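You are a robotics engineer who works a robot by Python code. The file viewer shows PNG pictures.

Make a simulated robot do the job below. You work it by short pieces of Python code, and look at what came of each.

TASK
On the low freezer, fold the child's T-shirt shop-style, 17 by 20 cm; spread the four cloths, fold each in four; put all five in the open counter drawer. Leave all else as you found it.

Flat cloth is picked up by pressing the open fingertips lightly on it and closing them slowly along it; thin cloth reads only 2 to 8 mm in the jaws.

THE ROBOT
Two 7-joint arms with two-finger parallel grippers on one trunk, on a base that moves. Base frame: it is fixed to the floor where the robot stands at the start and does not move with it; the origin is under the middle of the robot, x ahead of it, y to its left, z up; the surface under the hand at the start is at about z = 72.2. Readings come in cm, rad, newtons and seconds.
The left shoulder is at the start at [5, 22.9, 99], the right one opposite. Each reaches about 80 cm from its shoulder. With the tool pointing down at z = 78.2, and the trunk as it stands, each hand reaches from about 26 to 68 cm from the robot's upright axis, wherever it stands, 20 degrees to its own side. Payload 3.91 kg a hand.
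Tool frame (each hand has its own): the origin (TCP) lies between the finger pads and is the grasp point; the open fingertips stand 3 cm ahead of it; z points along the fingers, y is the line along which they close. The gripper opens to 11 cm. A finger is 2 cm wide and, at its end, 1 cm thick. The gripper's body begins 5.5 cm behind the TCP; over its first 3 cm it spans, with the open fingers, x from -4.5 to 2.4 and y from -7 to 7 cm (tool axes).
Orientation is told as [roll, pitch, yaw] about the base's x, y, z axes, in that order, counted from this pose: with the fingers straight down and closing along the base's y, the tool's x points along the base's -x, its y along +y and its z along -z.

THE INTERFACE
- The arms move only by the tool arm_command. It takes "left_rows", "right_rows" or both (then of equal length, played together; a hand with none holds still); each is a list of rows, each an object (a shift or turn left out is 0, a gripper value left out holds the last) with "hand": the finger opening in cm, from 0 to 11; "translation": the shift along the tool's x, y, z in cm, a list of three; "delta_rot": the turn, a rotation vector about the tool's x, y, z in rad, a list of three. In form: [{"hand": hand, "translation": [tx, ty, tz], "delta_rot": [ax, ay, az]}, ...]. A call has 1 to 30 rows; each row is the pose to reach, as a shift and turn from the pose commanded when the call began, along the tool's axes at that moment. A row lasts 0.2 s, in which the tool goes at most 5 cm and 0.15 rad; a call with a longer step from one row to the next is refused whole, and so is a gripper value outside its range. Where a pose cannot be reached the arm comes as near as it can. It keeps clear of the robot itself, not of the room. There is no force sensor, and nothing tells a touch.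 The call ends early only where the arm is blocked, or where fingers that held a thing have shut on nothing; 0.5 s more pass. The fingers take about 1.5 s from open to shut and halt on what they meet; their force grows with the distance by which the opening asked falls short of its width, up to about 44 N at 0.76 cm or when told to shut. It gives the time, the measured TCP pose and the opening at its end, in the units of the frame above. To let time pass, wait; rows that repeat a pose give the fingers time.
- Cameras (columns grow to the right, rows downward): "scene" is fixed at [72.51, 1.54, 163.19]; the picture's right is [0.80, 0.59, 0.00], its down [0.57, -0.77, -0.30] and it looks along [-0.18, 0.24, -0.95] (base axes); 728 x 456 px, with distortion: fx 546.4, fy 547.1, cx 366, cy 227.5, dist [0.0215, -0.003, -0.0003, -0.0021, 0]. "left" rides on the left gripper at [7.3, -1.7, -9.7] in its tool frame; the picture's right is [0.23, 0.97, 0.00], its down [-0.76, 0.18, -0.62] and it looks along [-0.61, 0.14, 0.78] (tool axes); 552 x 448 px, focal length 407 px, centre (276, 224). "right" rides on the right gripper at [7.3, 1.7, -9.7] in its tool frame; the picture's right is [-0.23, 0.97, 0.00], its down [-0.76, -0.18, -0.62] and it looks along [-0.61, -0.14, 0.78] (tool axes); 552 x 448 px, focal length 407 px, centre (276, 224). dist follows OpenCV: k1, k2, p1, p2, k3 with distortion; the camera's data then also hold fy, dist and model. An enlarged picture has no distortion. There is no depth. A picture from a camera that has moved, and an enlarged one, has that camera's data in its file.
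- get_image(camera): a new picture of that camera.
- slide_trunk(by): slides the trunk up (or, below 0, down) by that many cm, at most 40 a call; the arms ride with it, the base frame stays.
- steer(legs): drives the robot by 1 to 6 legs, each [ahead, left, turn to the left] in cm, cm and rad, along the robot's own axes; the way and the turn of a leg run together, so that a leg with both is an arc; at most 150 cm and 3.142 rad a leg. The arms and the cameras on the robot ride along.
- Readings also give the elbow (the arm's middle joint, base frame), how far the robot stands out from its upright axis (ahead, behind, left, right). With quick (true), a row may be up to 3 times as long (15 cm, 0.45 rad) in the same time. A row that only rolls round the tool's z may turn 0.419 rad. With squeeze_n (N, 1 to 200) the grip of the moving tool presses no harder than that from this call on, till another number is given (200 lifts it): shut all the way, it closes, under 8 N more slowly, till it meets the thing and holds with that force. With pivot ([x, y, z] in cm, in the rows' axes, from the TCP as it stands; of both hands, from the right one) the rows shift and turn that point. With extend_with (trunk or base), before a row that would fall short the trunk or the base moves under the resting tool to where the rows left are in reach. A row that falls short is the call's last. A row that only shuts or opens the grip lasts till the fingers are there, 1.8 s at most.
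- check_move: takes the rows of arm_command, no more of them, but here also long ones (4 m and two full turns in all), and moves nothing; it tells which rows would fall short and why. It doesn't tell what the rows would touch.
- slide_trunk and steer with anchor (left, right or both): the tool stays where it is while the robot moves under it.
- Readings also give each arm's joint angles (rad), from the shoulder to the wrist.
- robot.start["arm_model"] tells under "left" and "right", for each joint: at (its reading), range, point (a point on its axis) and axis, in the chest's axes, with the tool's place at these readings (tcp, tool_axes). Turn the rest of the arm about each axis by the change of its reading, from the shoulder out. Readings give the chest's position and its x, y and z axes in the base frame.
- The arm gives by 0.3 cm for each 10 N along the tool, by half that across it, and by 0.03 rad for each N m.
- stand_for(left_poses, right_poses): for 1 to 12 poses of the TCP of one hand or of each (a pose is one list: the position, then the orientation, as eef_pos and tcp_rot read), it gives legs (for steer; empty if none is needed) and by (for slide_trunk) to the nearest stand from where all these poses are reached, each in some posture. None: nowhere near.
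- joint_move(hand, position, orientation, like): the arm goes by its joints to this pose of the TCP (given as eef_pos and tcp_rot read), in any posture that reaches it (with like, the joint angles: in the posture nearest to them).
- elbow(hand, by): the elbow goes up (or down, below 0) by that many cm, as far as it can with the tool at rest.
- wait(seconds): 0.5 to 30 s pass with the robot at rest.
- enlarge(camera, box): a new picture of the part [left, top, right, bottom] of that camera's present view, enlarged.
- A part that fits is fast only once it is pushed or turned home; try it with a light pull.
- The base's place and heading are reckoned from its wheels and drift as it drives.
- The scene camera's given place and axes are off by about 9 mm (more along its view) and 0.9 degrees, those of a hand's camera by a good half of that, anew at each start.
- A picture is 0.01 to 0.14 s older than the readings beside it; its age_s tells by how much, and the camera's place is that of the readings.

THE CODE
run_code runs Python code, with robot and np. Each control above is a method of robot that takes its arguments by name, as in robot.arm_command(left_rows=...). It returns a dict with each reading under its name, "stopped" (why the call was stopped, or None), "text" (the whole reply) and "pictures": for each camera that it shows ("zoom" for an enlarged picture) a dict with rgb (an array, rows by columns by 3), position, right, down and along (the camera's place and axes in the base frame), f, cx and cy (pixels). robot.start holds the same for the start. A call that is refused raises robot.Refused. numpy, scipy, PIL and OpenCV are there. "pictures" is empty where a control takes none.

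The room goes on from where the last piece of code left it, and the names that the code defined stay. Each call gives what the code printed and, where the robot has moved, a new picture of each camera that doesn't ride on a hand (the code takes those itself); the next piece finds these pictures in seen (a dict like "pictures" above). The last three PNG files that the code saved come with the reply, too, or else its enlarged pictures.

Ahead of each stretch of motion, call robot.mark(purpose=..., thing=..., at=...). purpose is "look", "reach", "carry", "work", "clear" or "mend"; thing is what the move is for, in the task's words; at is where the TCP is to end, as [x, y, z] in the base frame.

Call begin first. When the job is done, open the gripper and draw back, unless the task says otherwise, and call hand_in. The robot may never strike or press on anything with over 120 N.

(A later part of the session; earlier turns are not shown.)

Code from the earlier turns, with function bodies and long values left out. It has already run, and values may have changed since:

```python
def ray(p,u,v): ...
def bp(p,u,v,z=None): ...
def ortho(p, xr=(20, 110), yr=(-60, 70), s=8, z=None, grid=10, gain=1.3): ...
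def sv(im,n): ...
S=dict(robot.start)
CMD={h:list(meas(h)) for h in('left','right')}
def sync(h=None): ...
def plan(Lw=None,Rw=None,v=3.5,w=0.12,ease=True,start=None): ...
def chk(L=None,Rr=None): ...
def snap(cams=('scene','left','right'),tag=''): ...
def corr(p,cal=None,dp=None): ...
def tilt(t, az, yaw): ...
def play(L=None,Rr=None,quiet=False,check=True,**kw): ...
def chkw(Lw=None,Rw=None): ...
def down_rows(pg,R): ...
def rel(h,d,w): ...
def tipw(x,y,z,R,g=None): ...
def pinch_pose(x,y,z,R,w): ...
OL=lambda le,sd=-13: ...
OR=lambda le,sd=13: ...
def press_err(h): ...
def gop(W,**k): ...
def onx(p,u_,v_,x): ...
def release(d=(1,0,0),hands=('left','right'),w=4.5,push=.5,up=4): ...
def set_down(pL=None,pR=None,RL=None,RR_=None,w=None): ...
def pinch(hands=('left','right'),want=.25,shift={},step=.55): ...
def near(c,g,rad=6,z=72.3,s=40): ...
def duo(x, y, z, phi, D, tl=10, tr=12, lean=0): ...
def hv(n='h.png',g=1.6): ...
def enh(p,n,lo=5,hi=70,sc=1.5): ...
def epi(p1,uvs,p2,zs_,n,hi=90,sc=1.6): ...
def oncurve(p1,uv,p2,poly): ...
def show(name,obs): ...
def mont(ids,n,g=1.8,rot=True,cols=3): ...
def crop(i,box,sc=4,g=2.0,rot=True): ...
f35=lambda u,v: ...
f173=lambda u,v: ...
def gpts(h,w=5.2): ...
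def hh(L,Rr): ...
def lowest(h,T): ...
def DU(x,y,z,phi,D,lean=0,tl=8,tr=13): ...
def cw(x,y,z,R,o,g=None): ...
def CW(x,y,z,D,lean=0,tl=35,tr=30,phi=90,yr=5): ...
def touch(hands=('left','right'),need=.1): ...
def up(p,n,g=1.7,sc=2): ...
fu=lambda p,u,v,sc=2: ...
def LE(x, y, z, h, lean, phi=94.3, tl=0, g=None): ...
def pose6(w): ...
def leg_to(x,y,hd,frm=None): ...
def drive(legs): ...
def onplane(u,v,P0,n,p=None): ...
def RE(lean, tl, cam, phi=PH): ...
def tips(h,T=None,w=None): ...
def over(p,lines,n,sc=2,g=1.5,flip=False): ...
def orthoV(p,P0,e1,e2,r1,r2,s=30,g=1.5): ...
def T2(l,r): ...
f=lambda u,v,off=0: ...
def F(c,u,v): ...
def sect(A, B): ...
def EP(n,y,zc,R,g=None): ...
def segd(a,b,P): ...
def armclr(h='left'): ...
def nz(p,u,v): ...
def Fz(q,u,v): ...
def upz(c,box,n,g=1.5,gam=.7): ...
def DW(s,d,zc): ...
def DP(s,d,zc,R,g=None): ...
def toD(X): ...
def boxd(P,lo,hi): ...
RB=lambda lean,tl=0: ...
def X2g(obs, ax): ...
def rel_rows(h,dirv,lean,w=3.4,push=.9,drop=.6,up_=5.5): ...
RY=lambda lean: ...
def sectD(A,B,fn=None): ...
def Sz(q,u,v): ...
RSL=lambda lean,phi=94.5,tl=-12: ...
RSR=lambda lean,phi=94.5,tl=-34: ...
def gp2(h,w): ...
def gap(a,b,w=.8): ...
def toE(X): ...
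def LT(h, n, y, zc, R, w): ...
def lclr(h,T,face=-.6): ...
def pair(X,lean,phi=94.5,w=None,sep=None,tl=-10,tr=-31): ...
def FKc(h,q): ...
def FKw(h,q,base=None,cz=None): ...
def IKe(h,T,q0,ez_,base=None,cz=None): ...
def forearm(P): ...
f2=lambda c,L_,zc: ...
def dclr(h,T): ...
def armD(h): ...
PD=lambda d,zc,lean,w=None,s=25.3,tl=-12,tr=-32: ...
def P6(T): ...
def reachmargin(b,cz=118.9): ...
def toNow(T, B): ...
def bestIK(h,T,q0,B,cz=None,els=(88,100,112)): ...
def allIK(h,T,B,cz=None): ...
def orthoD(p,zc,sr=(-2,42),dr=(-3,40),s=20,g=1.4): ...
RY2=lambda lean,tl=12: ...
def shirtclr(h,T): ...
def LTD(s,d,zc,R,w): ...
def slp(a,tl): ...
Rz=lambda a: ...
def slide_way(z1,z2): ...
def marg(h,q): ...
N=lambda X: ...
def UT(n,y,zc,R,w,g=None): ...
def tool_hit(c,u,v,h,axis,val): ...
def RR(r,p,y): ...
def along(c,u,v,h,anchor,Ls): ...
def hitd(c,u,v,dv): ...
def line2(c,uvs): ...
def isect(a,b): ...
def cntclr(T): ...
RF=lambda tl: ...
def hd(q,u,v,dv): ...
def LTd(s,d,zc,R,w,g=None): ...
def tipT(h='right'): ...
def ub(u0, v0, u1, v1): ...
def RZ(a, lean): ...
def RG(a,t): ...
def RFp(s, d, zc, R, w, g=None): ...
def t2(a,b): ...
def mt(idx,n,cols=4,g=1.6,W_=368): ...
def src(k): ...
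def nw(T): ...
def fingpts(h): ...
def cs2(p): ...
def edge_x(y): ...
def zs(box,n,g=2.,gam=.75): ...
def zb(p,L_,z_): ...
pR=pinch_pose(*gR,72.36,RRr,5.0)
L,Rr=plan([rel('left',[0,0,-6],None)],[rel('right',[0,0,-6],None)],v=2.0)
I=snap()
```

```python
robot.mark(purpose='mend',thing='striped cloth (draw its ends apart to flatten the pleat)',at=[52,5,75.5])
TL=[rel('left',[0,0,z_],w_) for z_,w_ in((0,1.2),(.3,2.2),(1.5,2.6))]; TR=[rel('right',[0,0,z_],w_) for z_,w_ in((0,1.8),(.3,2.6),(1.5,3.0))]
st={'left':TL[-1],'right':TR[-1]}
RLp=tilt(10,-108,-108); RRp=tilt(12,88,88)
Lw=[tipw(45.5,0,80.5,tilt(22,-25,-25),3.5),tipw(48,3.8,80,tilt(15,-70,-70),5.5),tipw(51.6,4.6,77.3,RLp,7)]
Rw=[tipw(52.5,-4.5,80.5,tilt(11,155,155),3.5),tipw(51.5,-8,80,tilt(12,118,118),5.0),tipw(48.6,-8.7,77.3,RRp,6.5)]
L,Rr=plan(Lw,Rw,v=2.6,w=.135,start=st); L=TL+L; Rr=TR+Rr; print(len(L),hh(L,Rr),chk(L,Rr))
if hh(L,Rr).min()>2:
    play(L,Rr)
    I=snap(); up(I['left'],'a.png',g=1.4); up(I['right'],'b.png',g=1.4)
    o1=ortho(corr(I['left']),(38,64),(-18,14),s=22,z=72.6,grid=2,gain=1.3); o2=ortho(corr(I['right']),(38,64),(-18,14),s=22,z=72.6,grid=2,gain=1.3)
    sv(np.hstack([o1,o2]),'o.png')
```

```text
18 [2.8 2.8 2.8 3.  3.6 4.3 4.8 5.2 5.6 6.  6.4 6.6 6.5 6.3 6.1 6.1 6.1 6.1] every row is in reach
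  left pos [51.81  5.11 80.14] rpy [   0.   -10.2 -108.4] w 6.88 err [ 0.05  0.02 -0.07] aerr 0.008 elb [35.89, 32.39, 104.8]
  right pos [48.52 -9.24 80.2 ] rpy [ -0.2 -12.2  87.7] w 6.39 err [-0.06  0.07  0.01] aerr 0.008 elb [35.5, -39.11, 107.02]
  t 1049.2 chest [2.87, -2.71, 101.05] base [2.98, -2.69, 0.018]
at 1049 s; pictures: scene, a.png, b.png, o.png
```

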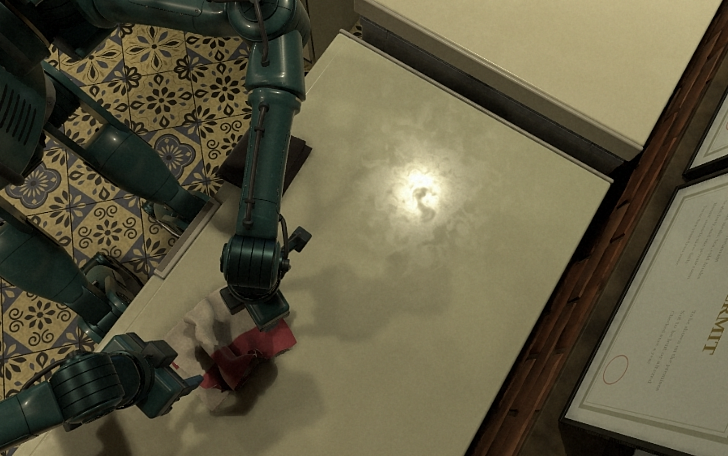

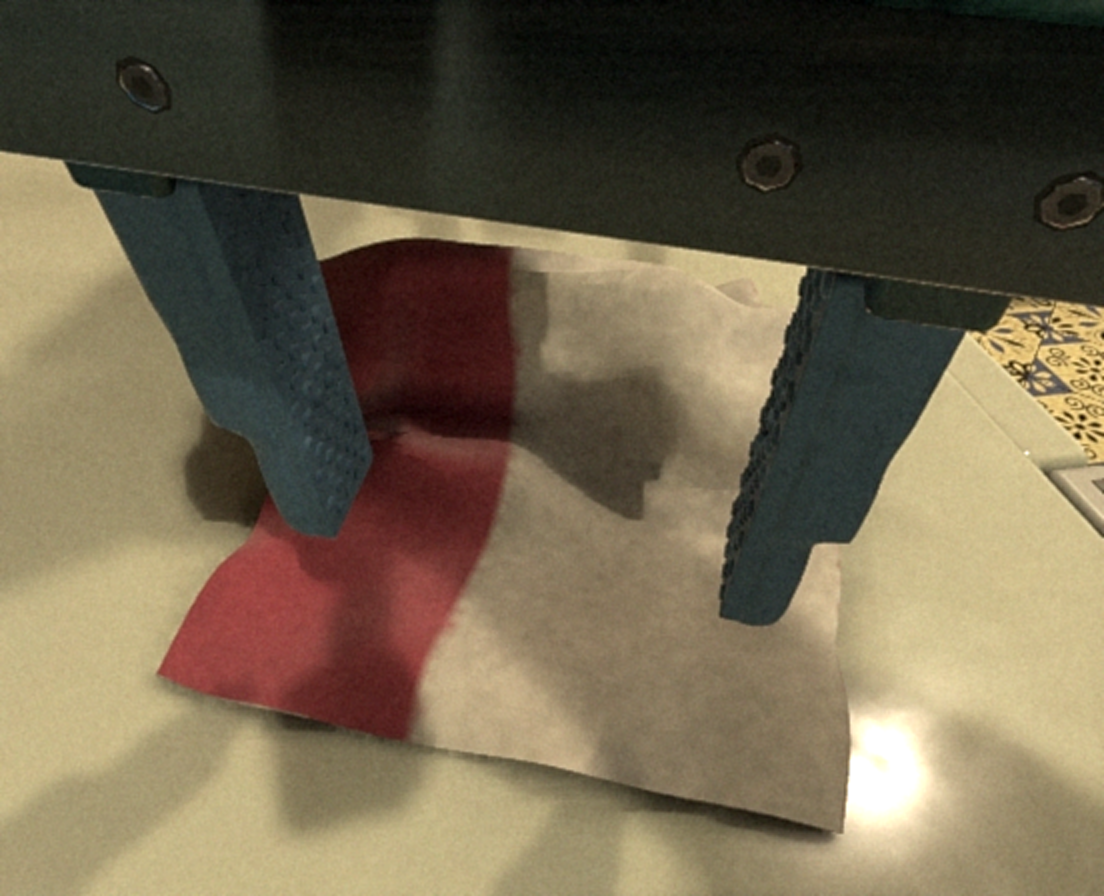

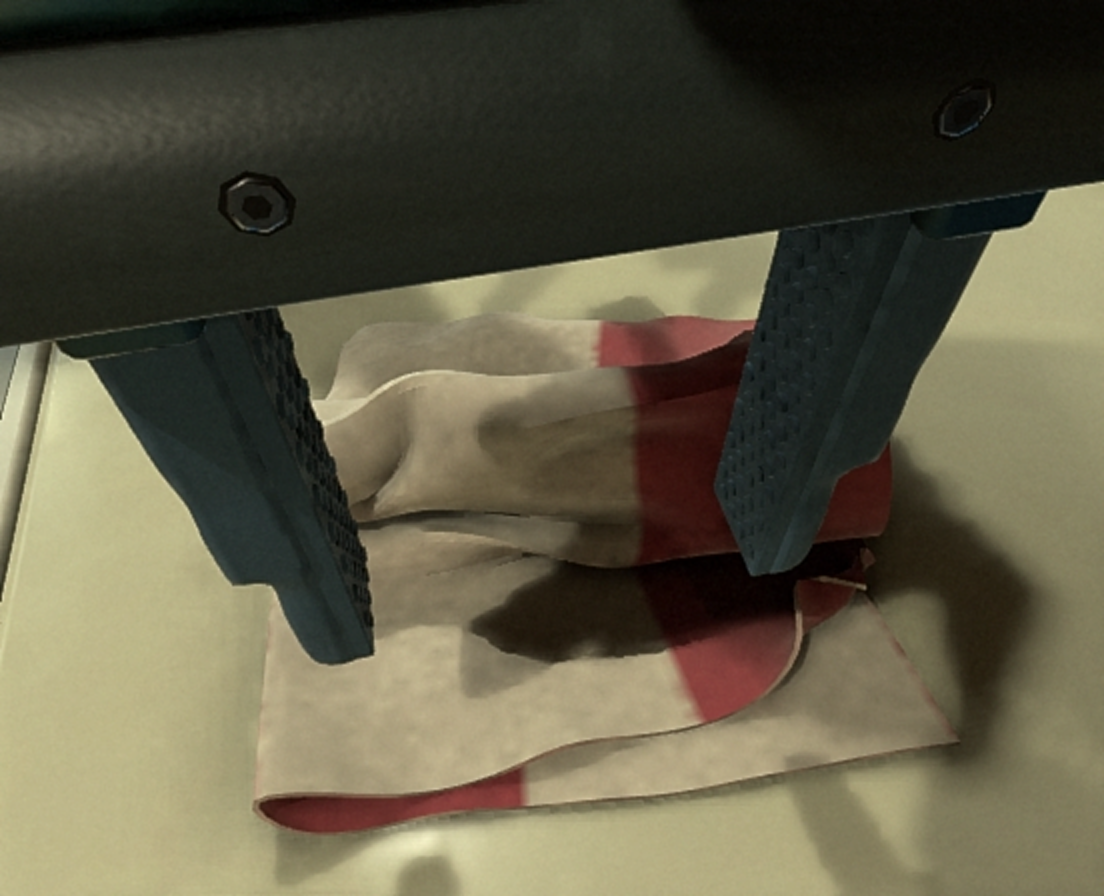

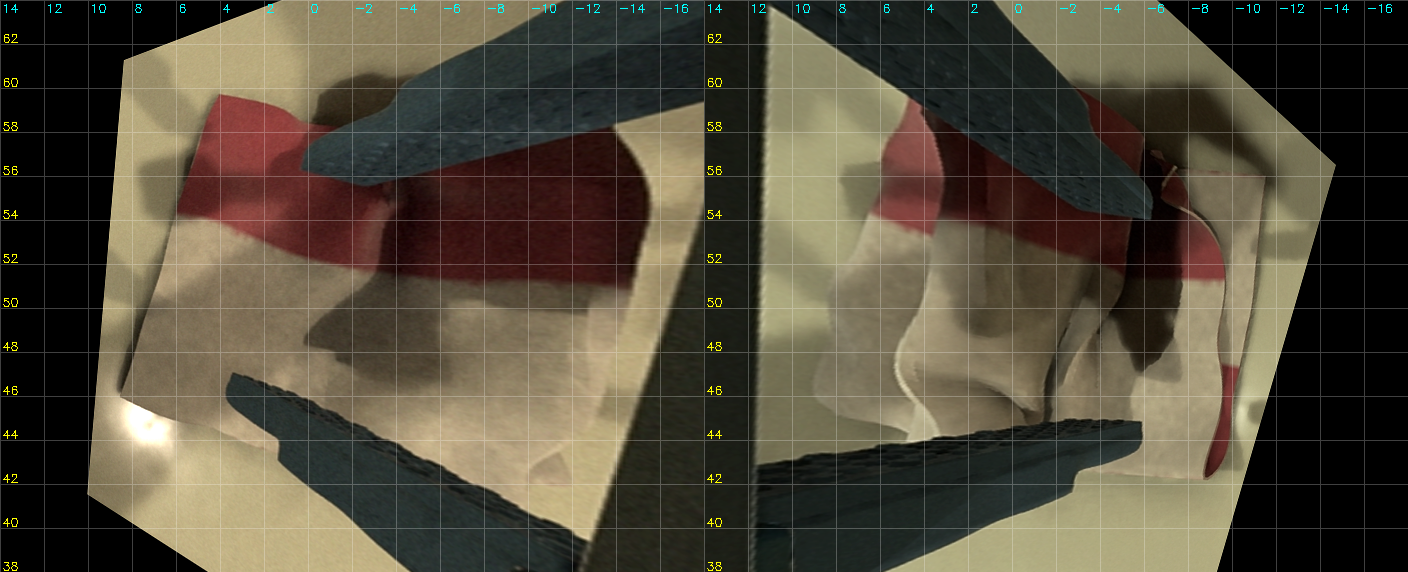

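```python
sync()
RLp=tilt(10,-108,-108); RRp=tilt(12,86,86)
pL=pinch_pose(51.4,1.8,72.42,RLp,7); pR=pinch_pose(48.6,-7.5,72.42,RRp,6.5)
print(hh([(pL,RLp,7)],[(pR,RRp,6.5)]))
L,Rr=plan([(pL+[0,.6,2.2],RLp,None),(pL+[0,0,.9],RLp,None)],[(pR+[0,-.7,2.2],RRp,None),(pR+[0,-.1,.9],RRp,None)],v=2.0)
play(L+down_rows(pL,RLp),Rr+down_rows(pR,RRp),quiet=True); print(press_err('left'),press_err('right')); touch()
I=snap(('left','right')); up(I['left'],'a.png',g=1.4); up(I['right'],'b.png',g=1.4)
zl=CMD['left'][0][2]-pL[2]+72.42; zr=CMD['right'][0][2]-pR[2]+72.42; print(zl,zr)
```

```text
[2.6]
0.27985135983040266 0.22694847155840137
72.42 72.42
at 1051 s; pictures: scene, a.png, b.png
```

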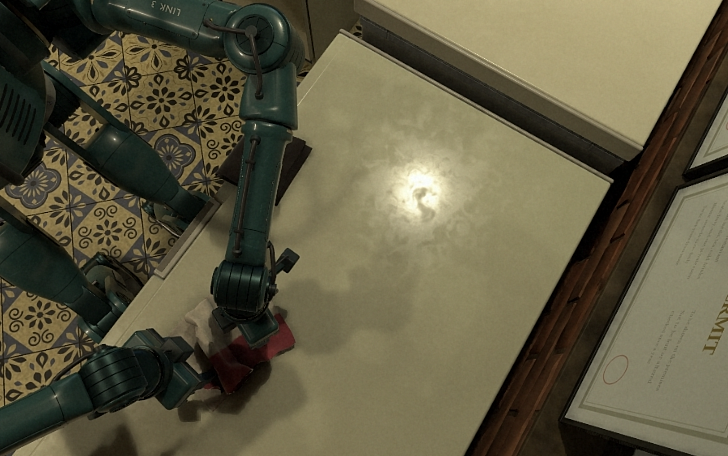

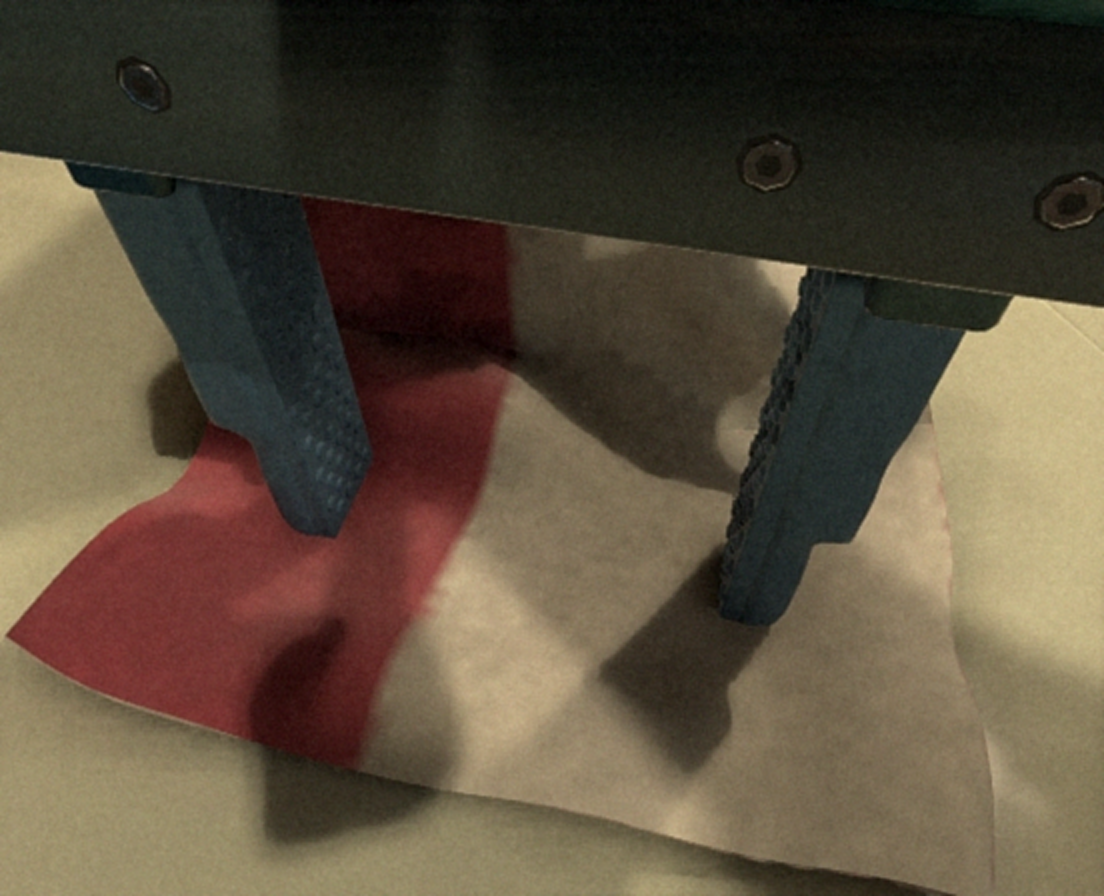

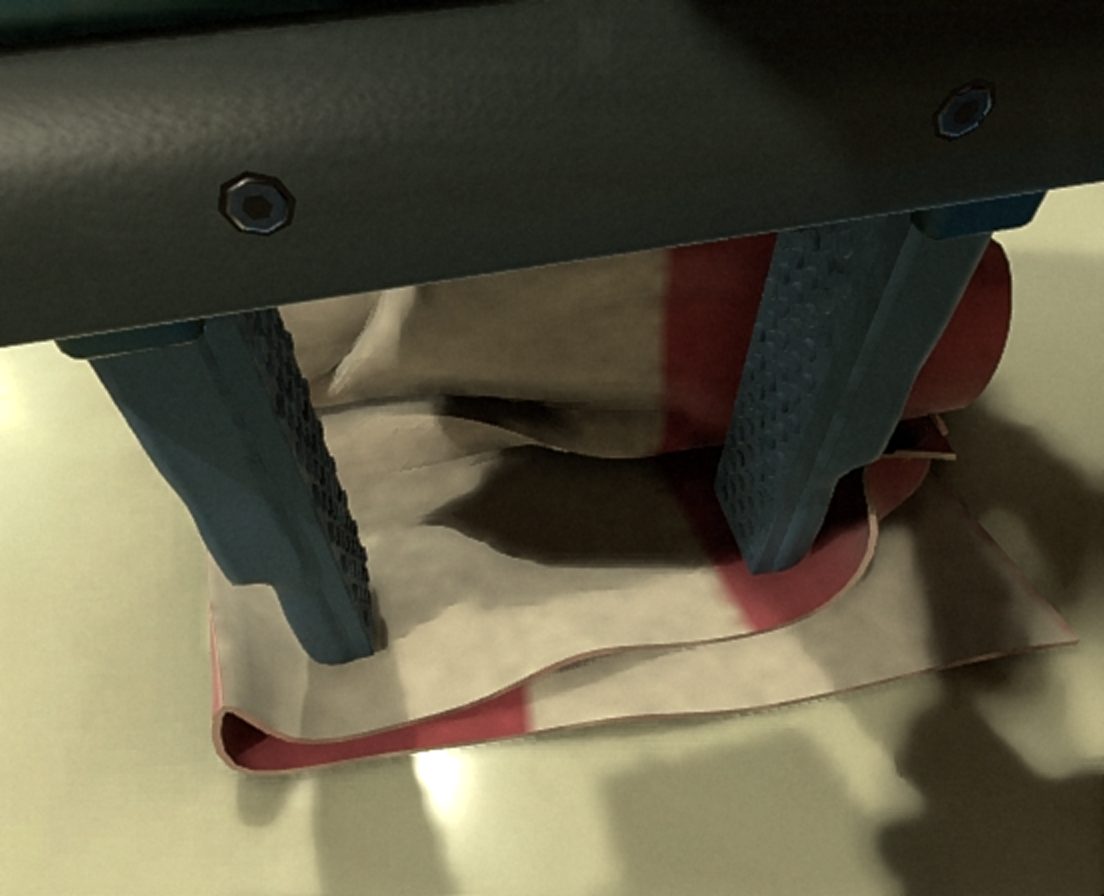

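```python
def SP(x,y,ax,aL=9.6,aR=-12.45,zl=72.47,zr=72.45,tl=10,tr=12):
    a=np.array([np.cos(np.radians(ax)),np.sin(np.radians(ax))]); b=np.array([a[1],-a[0]]); o=np.array([x,y])
    Rl=tilt(tl,ax-180,ax-180); Rr_=tilt(tr,ax,ax)
    return (pinch_pose(*(o+aL*a),zl,Rl,7),Rl,None),(pinch_pose(*(o+aR*a-1.0*b),zr,Rr_,6.5),Rr_,None)
W=[SP(50,-2.5,86,9.35,-12.2)]
L,Rr=plan([w[0] for w in W],[w[1] for w in W],v=1.3,w=.06); print(len(L))
play(L,Rr)
I=snap(); up(I['left'],'a.png',g=1.4); up(I['right'],'b.png',g=1.4)
pz=zs([130,255,340,450],'c.png',1.5,.8)
```

```text
7
  left pos [50.69  7.26 75.77] rpy [  0.1 -10.1 -94.1] w 6.88 err [ 0.   -0.08  0.23] aerr 0.003 elb [35.09, 34.39, 103.69]
  right pos [ 48.13 -15.13  75.73] rpy [  0.1 -12.   86.4] w 6.39 err [0.02 0.08 0.2 ] aerr 0.008 elb [33.5, -43.11, 105.1]
  t 1052.9 chest [2.82, -2.7, 100.95] base [2.98, -2.69, 0.018]
at 1053 s; pictures: scene, a.png, b.png, c.png
```

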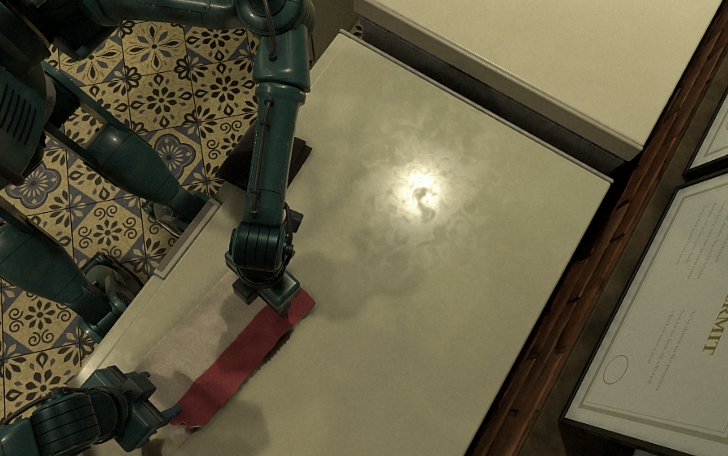

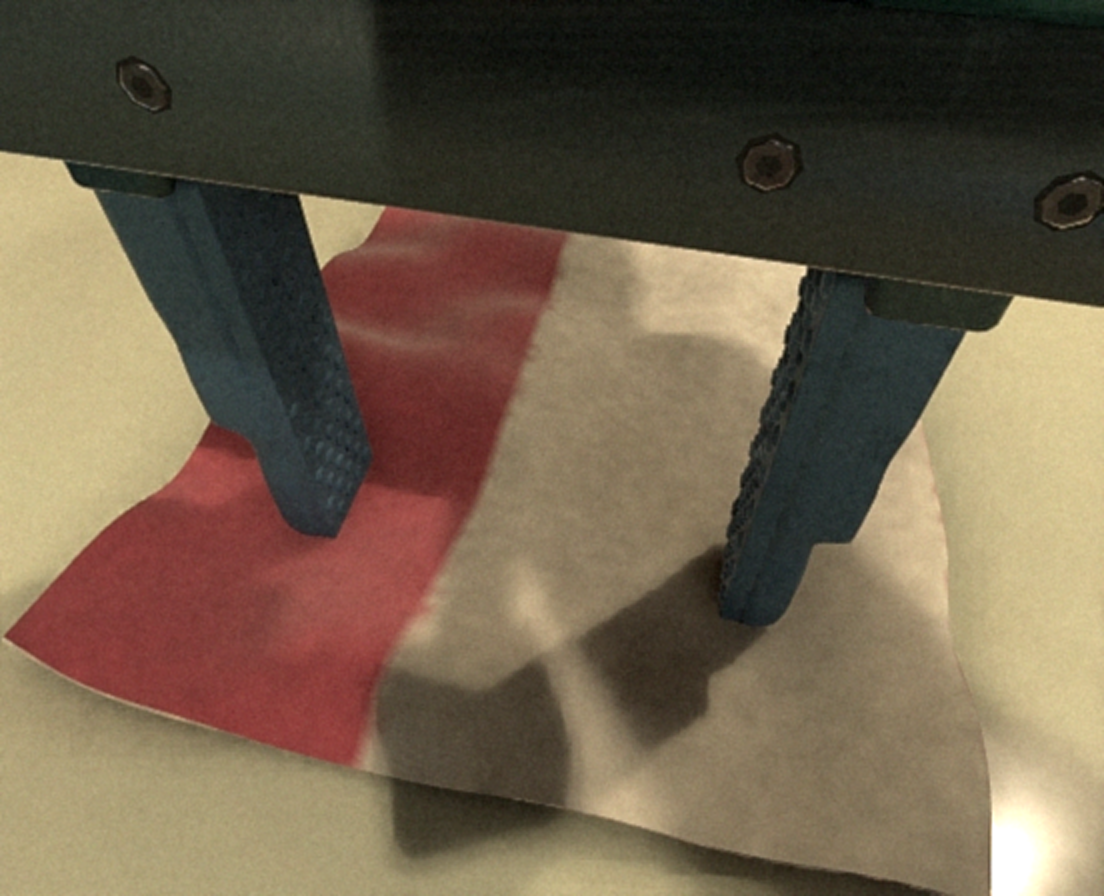

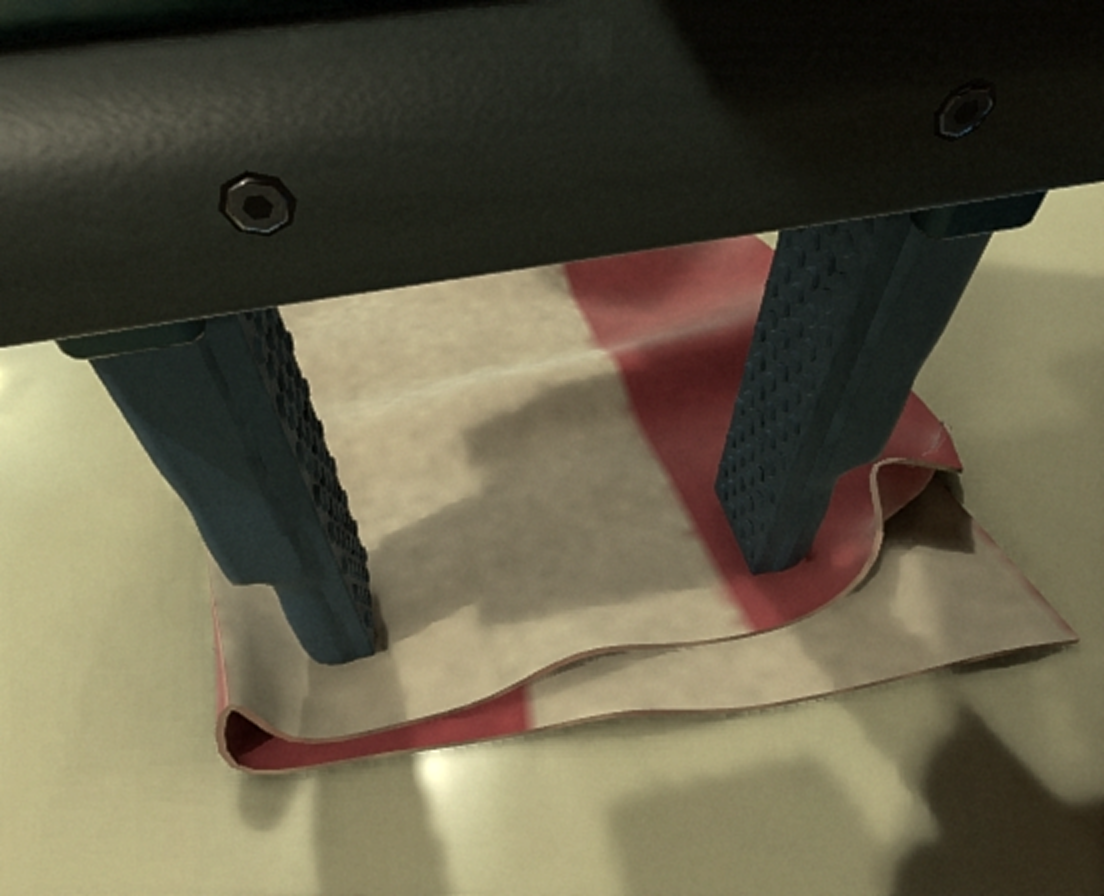

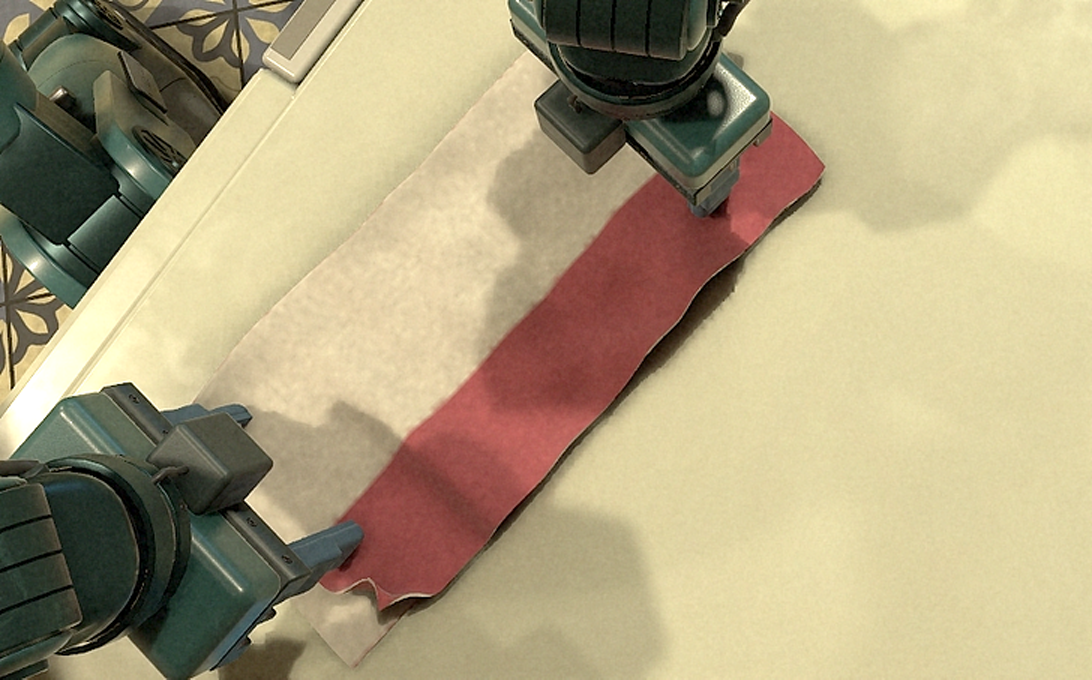

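```python
yc=-10.6; nv=np.array([np.cos(np.radians(5.6)),np.sin(np.radians(5.6))]); E0=np.array([edge_x(yc),yc])
def NP(n): return E0+n*nv
oF=NP(11.6); print(oF)
W=[SP(*(np.array([50,-2.5])+(oF-np.array([50,-2.5]))*f),86+99.6*f,9.35+.3*min(1,3*f),-12.2-.3*min(1,3*f)) for f in np.linspace(0,1,9)[1:]]
L,Rr=plan([w[0] for w in W],[w[1] for w in W],v=2.0,w=.1); print(len(L),chk(L,Rr),hh(L,Rr).min())
def DN(n,z,lean,D=9.8,tl=11,tr=11): return DU(*NP(n),z,95.6,D,lean,tl,tr)
seq=[DN(-3,79,35),DN(-1,72.7,48),DN(-2,80,30),DN(-4,86,5),DN(2,84.5,-15),DN(8,78,-30),DN(10,73.8,-36)]
for bx,by in ((3,-2.7),(0,-8),(-3,-9),(-6,-9),(-9,-9)):
    B=(bx,by,0.07); print(B,chkw([toNow(w[0],B) for w in seq],[toNow(w[1],B) for w in seq])[:420])
print(hh([w[0] for w in seq],[w[1] for w in seq]))
```

```text
[46.14979784 -9.46803836]
19 every row is in reach 16.0
(3, -2.7, 0.07) left hand would fall short: row 1, 2, 3 (row 1: the arm would meet the robot's body; short by 1.7 cm and 0.035 rad; another posture of the arm reaches the last pose; with extend_with the robot looks for a place from which the rows are in reach)
right hand would fall short: row 1, 2, 3, 4 (row 1: joint 4, 7 at its end (1 is at the shoulder); short by 7.5 cm and 0.244 rad; another posture of the arm reaches the last po
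(0, -8, 0.07) right hand would fall short: row 1, 2, 3, 4, 5 (row 1: joint 4, 7 at its end (1 is at the shoulder); short by 4.3 cm and 0.157 rad; another posture of the arm reaches the last pose; with extend_with the robot looks for a place from which the rows are in reach)
(-3, -9, 0.07) right hand would fall short: row 1, 2, 3, 4 (row 1: joint 4, 7 at its end (1 is at the shoulder); short by 2.0 cm and 0.087 rad; another posture of the arm reaches the last pose; with extend_with the robot looks for a place from which the rows are in reach)
(-6, -9, 0.07) right hand would fall short: row 2 (row 2: joint 4, 5, 7 at its end (1 is at the shoulder); short by 2.1 cm and 0.07 rad; another posture of the arm reaches the last pose; with extend_with the robot looks for a place from which the rows are in reach)
(-9, -9, 0.07) left hand would fall short: row 7 (row 7: the arm is stretched; short by 3.4 cm and 0.07 rad; no clear posture reaches the last pose from here; it does with the base 10.0 cm ahead and 0.0 to the left; it does with the tool turned by [0.087, -0.506, 0.087] rad about the base axes; with extend_with the robot looks for a place from which the rows are in reach)
right hand would fall short: row 2, 7 (row 2: joint 5, 7 at 
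[4.2 4.2 4.2 4.2 4.2 4.2 4.2]
at 1053 s; pictures: scene
```

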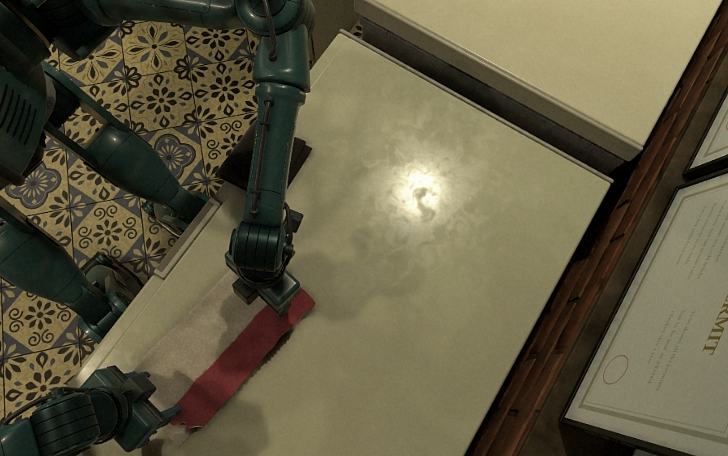

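```python
print(S['left_joint angles'],S['right_joint angles'])
def short(t):
    import re
    return 'OK' if 'every row' in t else ' | '.join(re.sub(r'; (another|no clear|with extend).*','',x)[:130] for x in t.split('\n'))
for B in ((-4,-9,0.07),(-6,-4,0.0),(-6,-9,0.07),(-6,-14,0.15),(-6,-4,-0.15)):
  for tr in (22,32):
    seq=[DN(-3,79,35,tl=8,tr=tr),DN(-1,72.7,46,tl=8,tr=tr),DN(-2,80,30,tl=8,tr=tr),DN(-4,86,5,tl=8,tr=tr),DN(2,84.5,-15,tl=8,tr=tr),DN(8,78,-27,tl=8,tr=tr),DN(10,73.8,-30,tl=8,tr=tr)]
    print(B,tr,short(chkw([toNow(w[0],B) for w in seq],[toNow(w[1],B) for w in seq])))
```

```text
[1.696, 0.517, -1.951, 1.621, 1.777, -1.105, -0.63] [1.77, 0.674, -2.046, 1.812, -1.396, 1.007, 2.688]
(-4, -9, 0.07) 22 right hand would fall short: row 1, 2, 3 (row 1: joint 4, 7 at its end (1 is at the shoulder); short by 1.5 cm and 0.07 rad
(-4, -9, 0.07) 32 right hand would fall short: row 1 (row 1: joint 4, 7 at its end (1 is at the shoulder); short by 0.9 cm and 0.052 rad
(-6, -4, 0.0) 22 OK
(-6, -4, 0.0) 32 OK
(-6, -9, 0.07) 22 OK
(-6, -9, 0.07) 32 OK
(-6, -14, 0.15) 22 right hand would fall short: row 2 (row 2: joint 5, 7 at its end (1 is at the shoulder); short by 1.8 cm and 0.052 rad
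(-6, -14, 0.15) 32 OK
(-6, -4, -0.15) 22 right hand would fall short: row 7 (row 7: the arm is stretched; short by 0.8 cm and 0.0 rad; the last pose is in reach with the t
(-6, -4, -0.15) 32 OK
at 1053 s; pictures: scene
```

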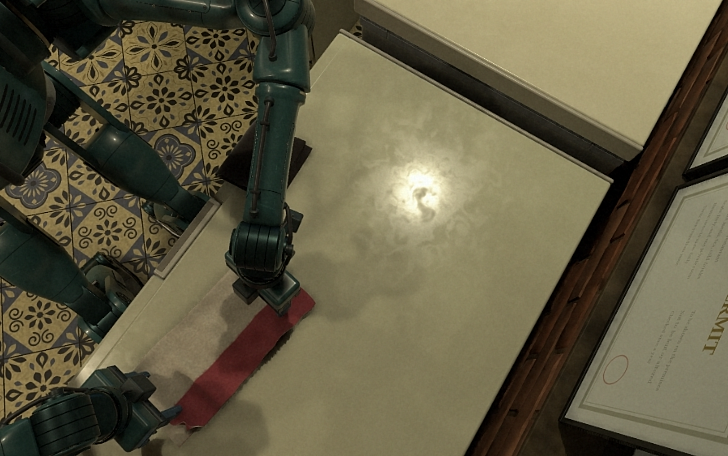

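```python
robot.mark(purpose='work',thing='striped cloth (turn it so one end overhangs the edge for a grip on both sheets)',at=list(np.round(W[-1][0][0],1)))
L,Rr=plan([w[0] for w in W],[w[1] for w in W],v=2.0,w=.1)
play(L,Rr)
I=snap(); up(I['left'],'a.png',g=1.4); up(I['right'],'b.png',g=1.4)
pz=zs([40,290,300,456],'c.png',1.5,.8)
```

```text
left pos [ 36.07 -10.52  75.69] rpy [ 0.2 -9.9  6. ] w 6.86 err [ 0.03 -0.06  0.15] aerr 0.009 elb [38.08, 16.59, 105.29]
  right pos [59.3  -9.19 75.74] rpy [   0.   -11.9 -174.4] w 6.39 err [ 0.   -0.01  0.21] aerr 0.001 elb [39.3, -25.98, 100.1]
  t 1057.1 chest [2.8, -2.71, 100.98] base [2.98, -2.69, 0.016]
at 1057 s; pictures: scene, a.png, b.png, c.png
```

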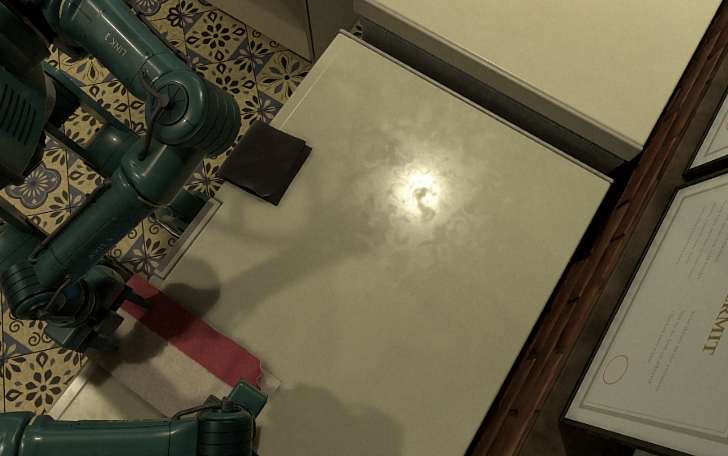

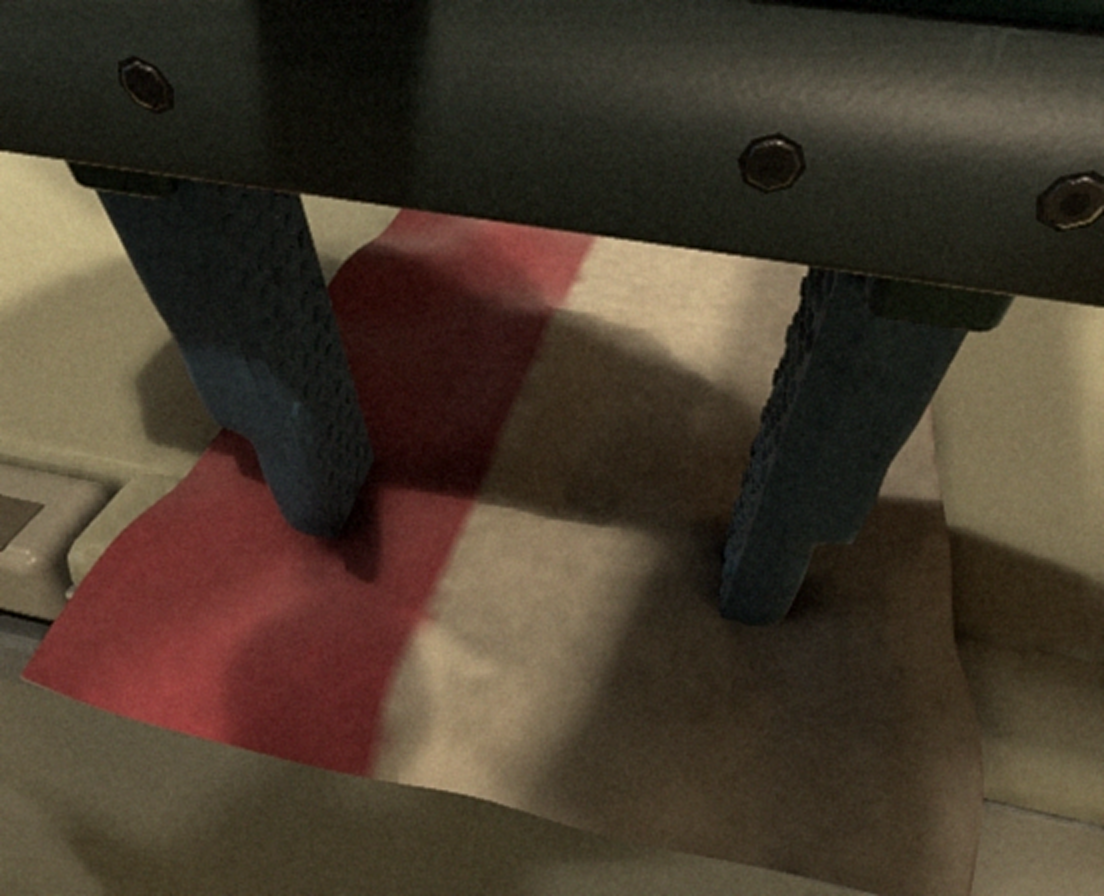

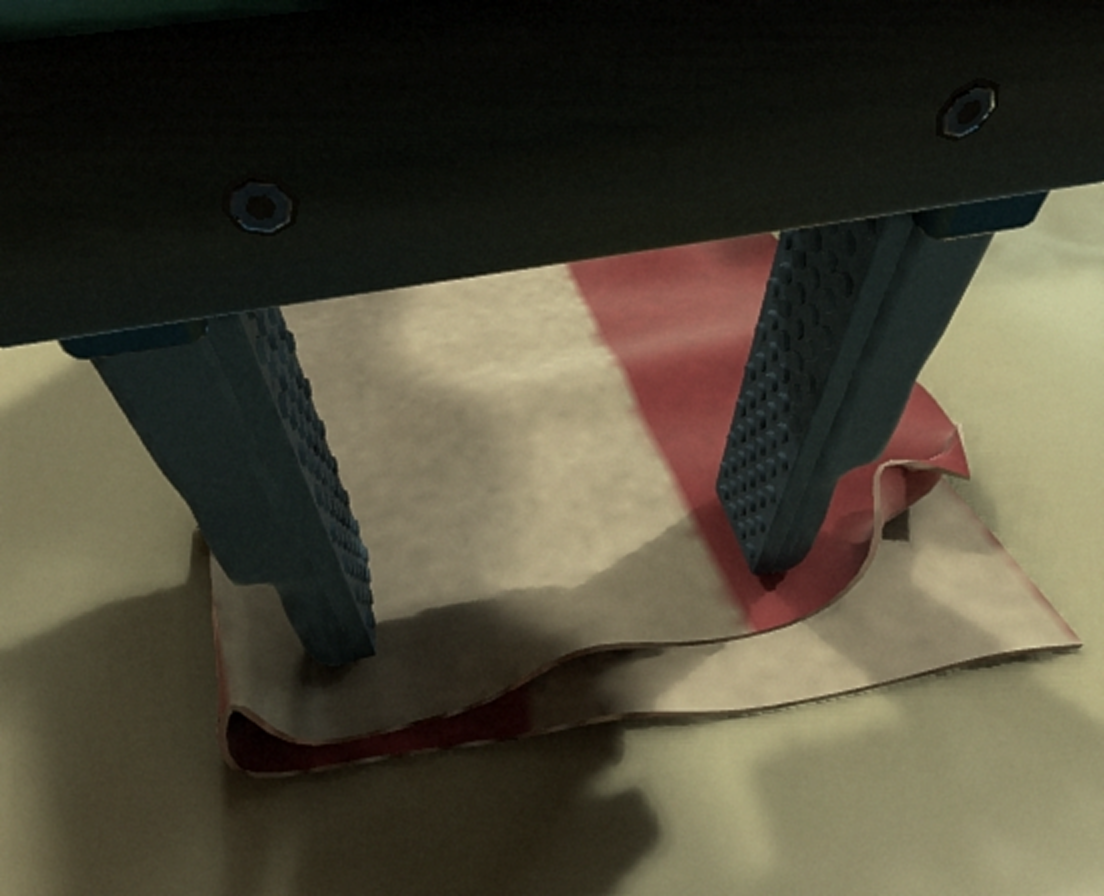

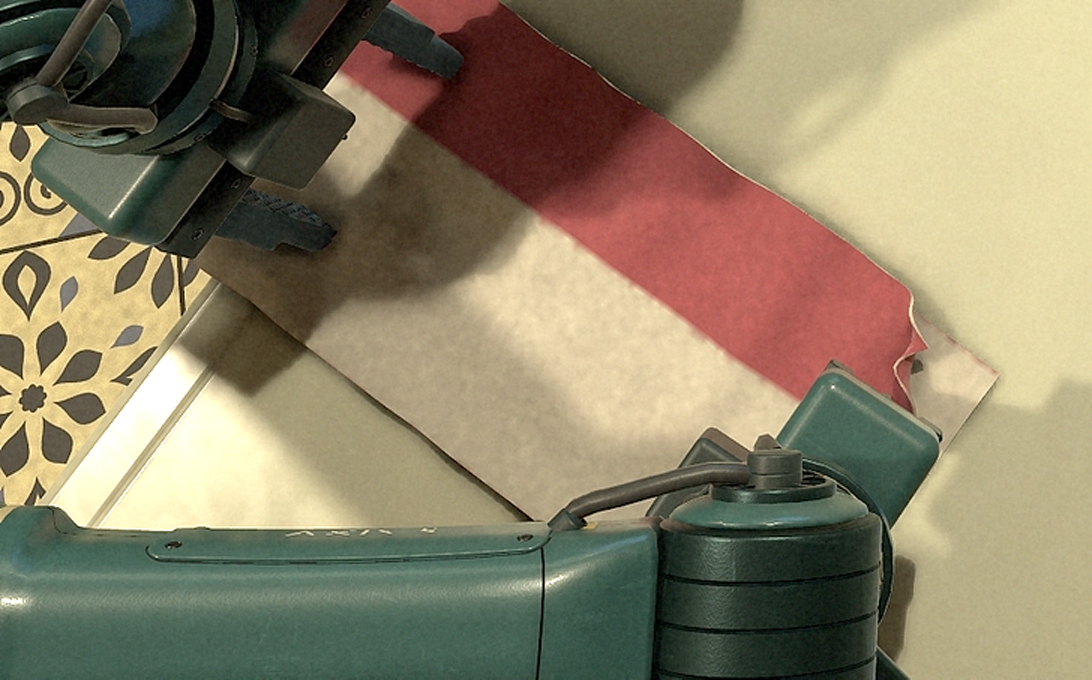

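```python
cl=corr(I['left']); cr=corr(I['right'])
def nb(X): d=np.array(X[:2])-E0; return np.round([d@nv,d@np.array([-nv[1],nv[0]])],2).tolist()
print('near end',[nb(bp(*F(cl,u,v),z_)) for u,v,z_ in((24,680,72.2),(372,775,72.5),(650,850,72.7),(900,890,72.7))])
print('lid edge',[nb(bp(*F(cl,u,v),71.9)) for u,v in((75,585),(960,645),(1100,665))])
print('sides',[nb(bp(*F(cl,u,v),z_)) for u,v,z_ in((180,485,72.5),(400,212,72.5),(945,520,72.8),(930,410,72.8))])
print('far end',[nb(bp(*F(cr,u,v),z_)) for u,v,z_ in((245,770,72.3),(525,728,72.3),(1080,646,72.3),(350,738,72.5),(752,630,72.5),(945,478,72.3),(968,478,73),(915,385,72.6))])
sv(ortho(cs2(I['scene']),(28,66),(-24,4),s=22,z=72.6,grid=2,gain=1.6),'o.png')
```

```text
near end [[-2.69, 7.12], [-2.92, 1.09], [-3.07, -2.93], [-2.77, -6.17]]
lid edge [[-0.67, 7.82], [2.09, -7.82], [2.28, -10.17]]
sides [[1.6, 6.95], [13.74, 7.1], [4.25, -7.51], [7.66, -7.59]]
far end [[26.5, -6.4], [26.87, -2.24], [27.68, 6.69], [26.5, -4.82], [26.19, 1.71], [23.58, 6.97], [24.33, 6.75], [20.97, 7.86]]
at 1057 s; pictures: o.png
```

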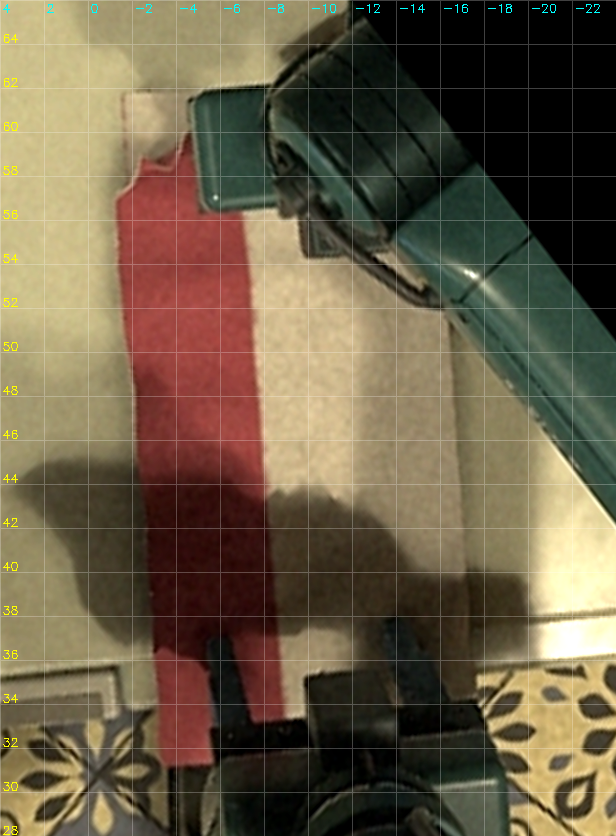

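```python
n3=np.r_[nv,0]
T=[rel('left',n3*a+[0,0,z_],None) for a,z_ in((0,.8),(.8,1.4),(1.9,1.2),(2.4,.5),(2.4,0.02))]
play(T,None,quiet=True); print(press_err('left'))
play([rel('left',-n3*a,None) for a in(.4,1.1,1.7,1.9)],[rel('right',-n3*a,None) for a in(.35,1.05,1.65,1.85)])
I=snap(); up(I['left'],'a.png',g=1.5)
pl=upz('left',ub(0,380,420,890),'b.png',1.6,.65)
```

```text
0.16985135983041744
  left pos [ 36.59 -10.41  75.71] rpy [  0.1 -10.    5.9] w 6.88 err [0.06 0.   0.15] aerr 0.006 elb [38.12, 16.78, 105.41]
  right pos [57.55 -9.33 75.75] rpy [   0.   -11.8 -174.3] w 6.39 err [0.09 0.03 0.22] aerr 0.004 elb [39.18, -28.1, 100.61]
  t 1059.5 chest [2.82, -2.7, 100.9] base [2.98, -2.69, 0.018]
at 1060 s; pictures: scene, a.png, b.png
```

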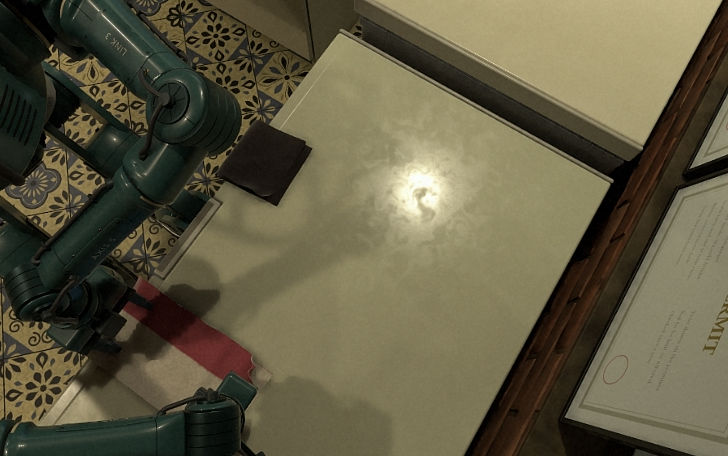

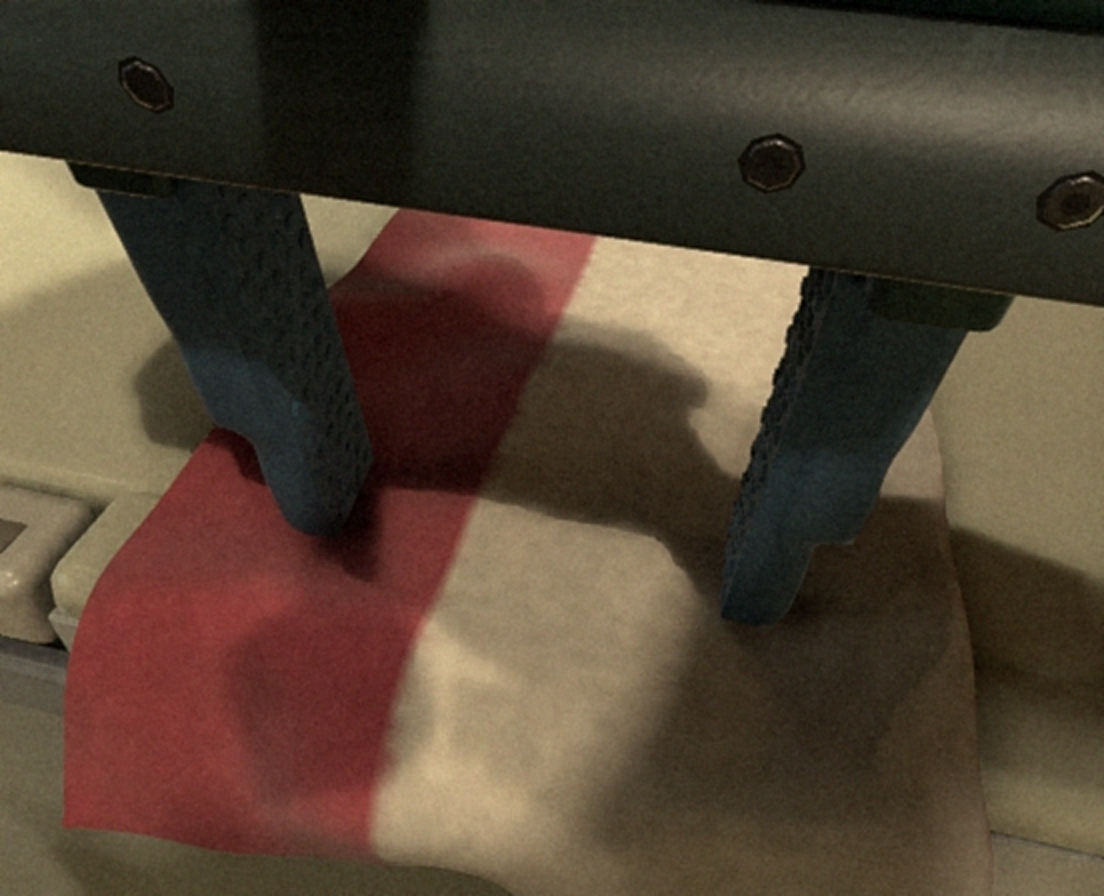

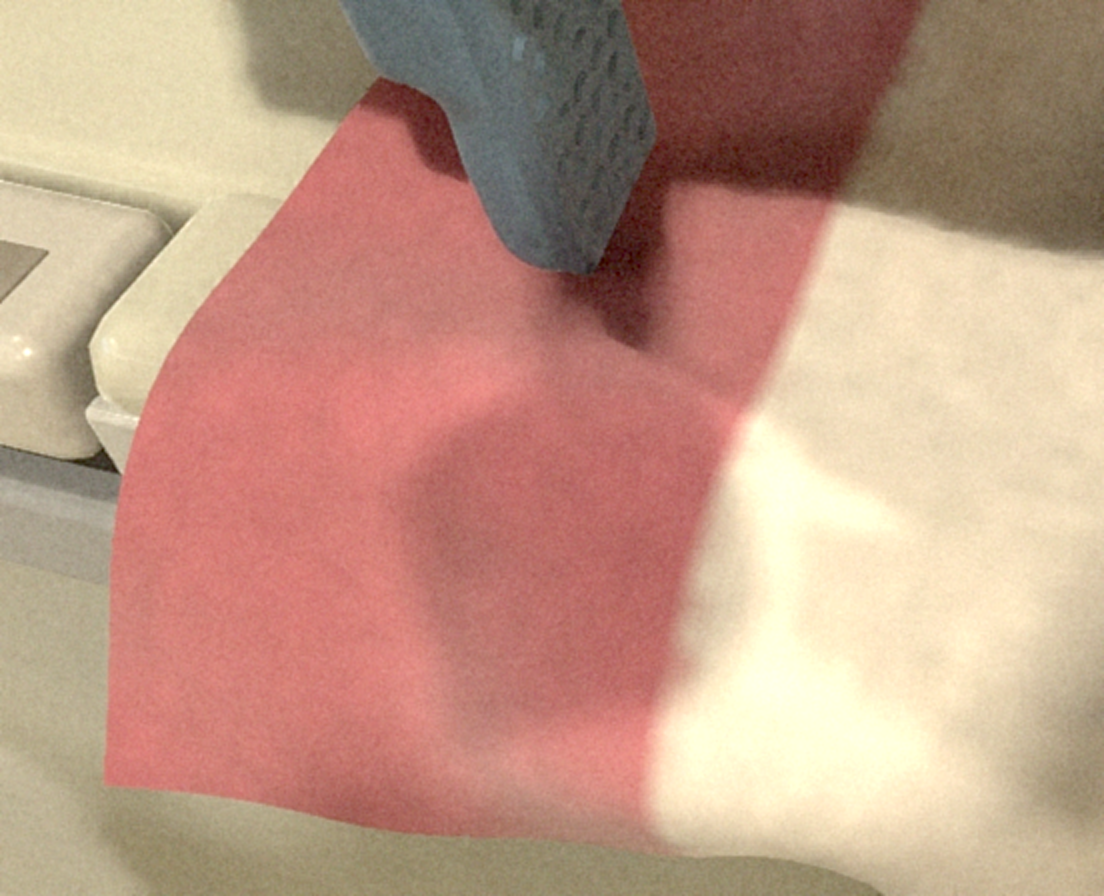

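```python
cl=corr(I['left']); bv=np.array([-nv[1],nv[0],0])
def onb(c,u,v,b):
    _,uu,vv=F(c,u,v); d=ray(c,uu,vv); t=(b-(c['position']-np.r_[E0,0])@bv)/(d@bv); X=c['position']+t*d; return np.round([nb(X)[0],X[2]],2).tolist()
print('free edge',[onb(cl,u,v,7.05) for u,v in((210,435),(160,505),(100,580),(72,650),(65,740),(65,825))])
print('stripe',[onb(cl,u,v,1.15) for u,v in((475,505),(435,605),(400,680),(378,780),(372,855))])
print('fold edge',[onb(cl,u,v,-7.3) for u,v in((945,520),(970,650),(985,800),(990,890))], nb(cl['position']),cl['position'][2])
```

```text
free edge [[3.39, 72.71], [1.53, 72.53], [-0.29, 72.48], [-1.35, 71.9], [-2.27, 70.55], [-3.09, 69.05]]
stripe [[2.6, 73.04], [0.36, 72.92], [-1.19, 73.08], [-2.31, 72.15], [-2.9, 70.91]]
fold edge [[4.38, 73.15], [1.44, 73.22], [-0.84, 72.88], [-1.94, 72.6]] [-7.31, -2.23] 83.9006618860596
at 1060 s; pictures: none, as the robot has not moved
```

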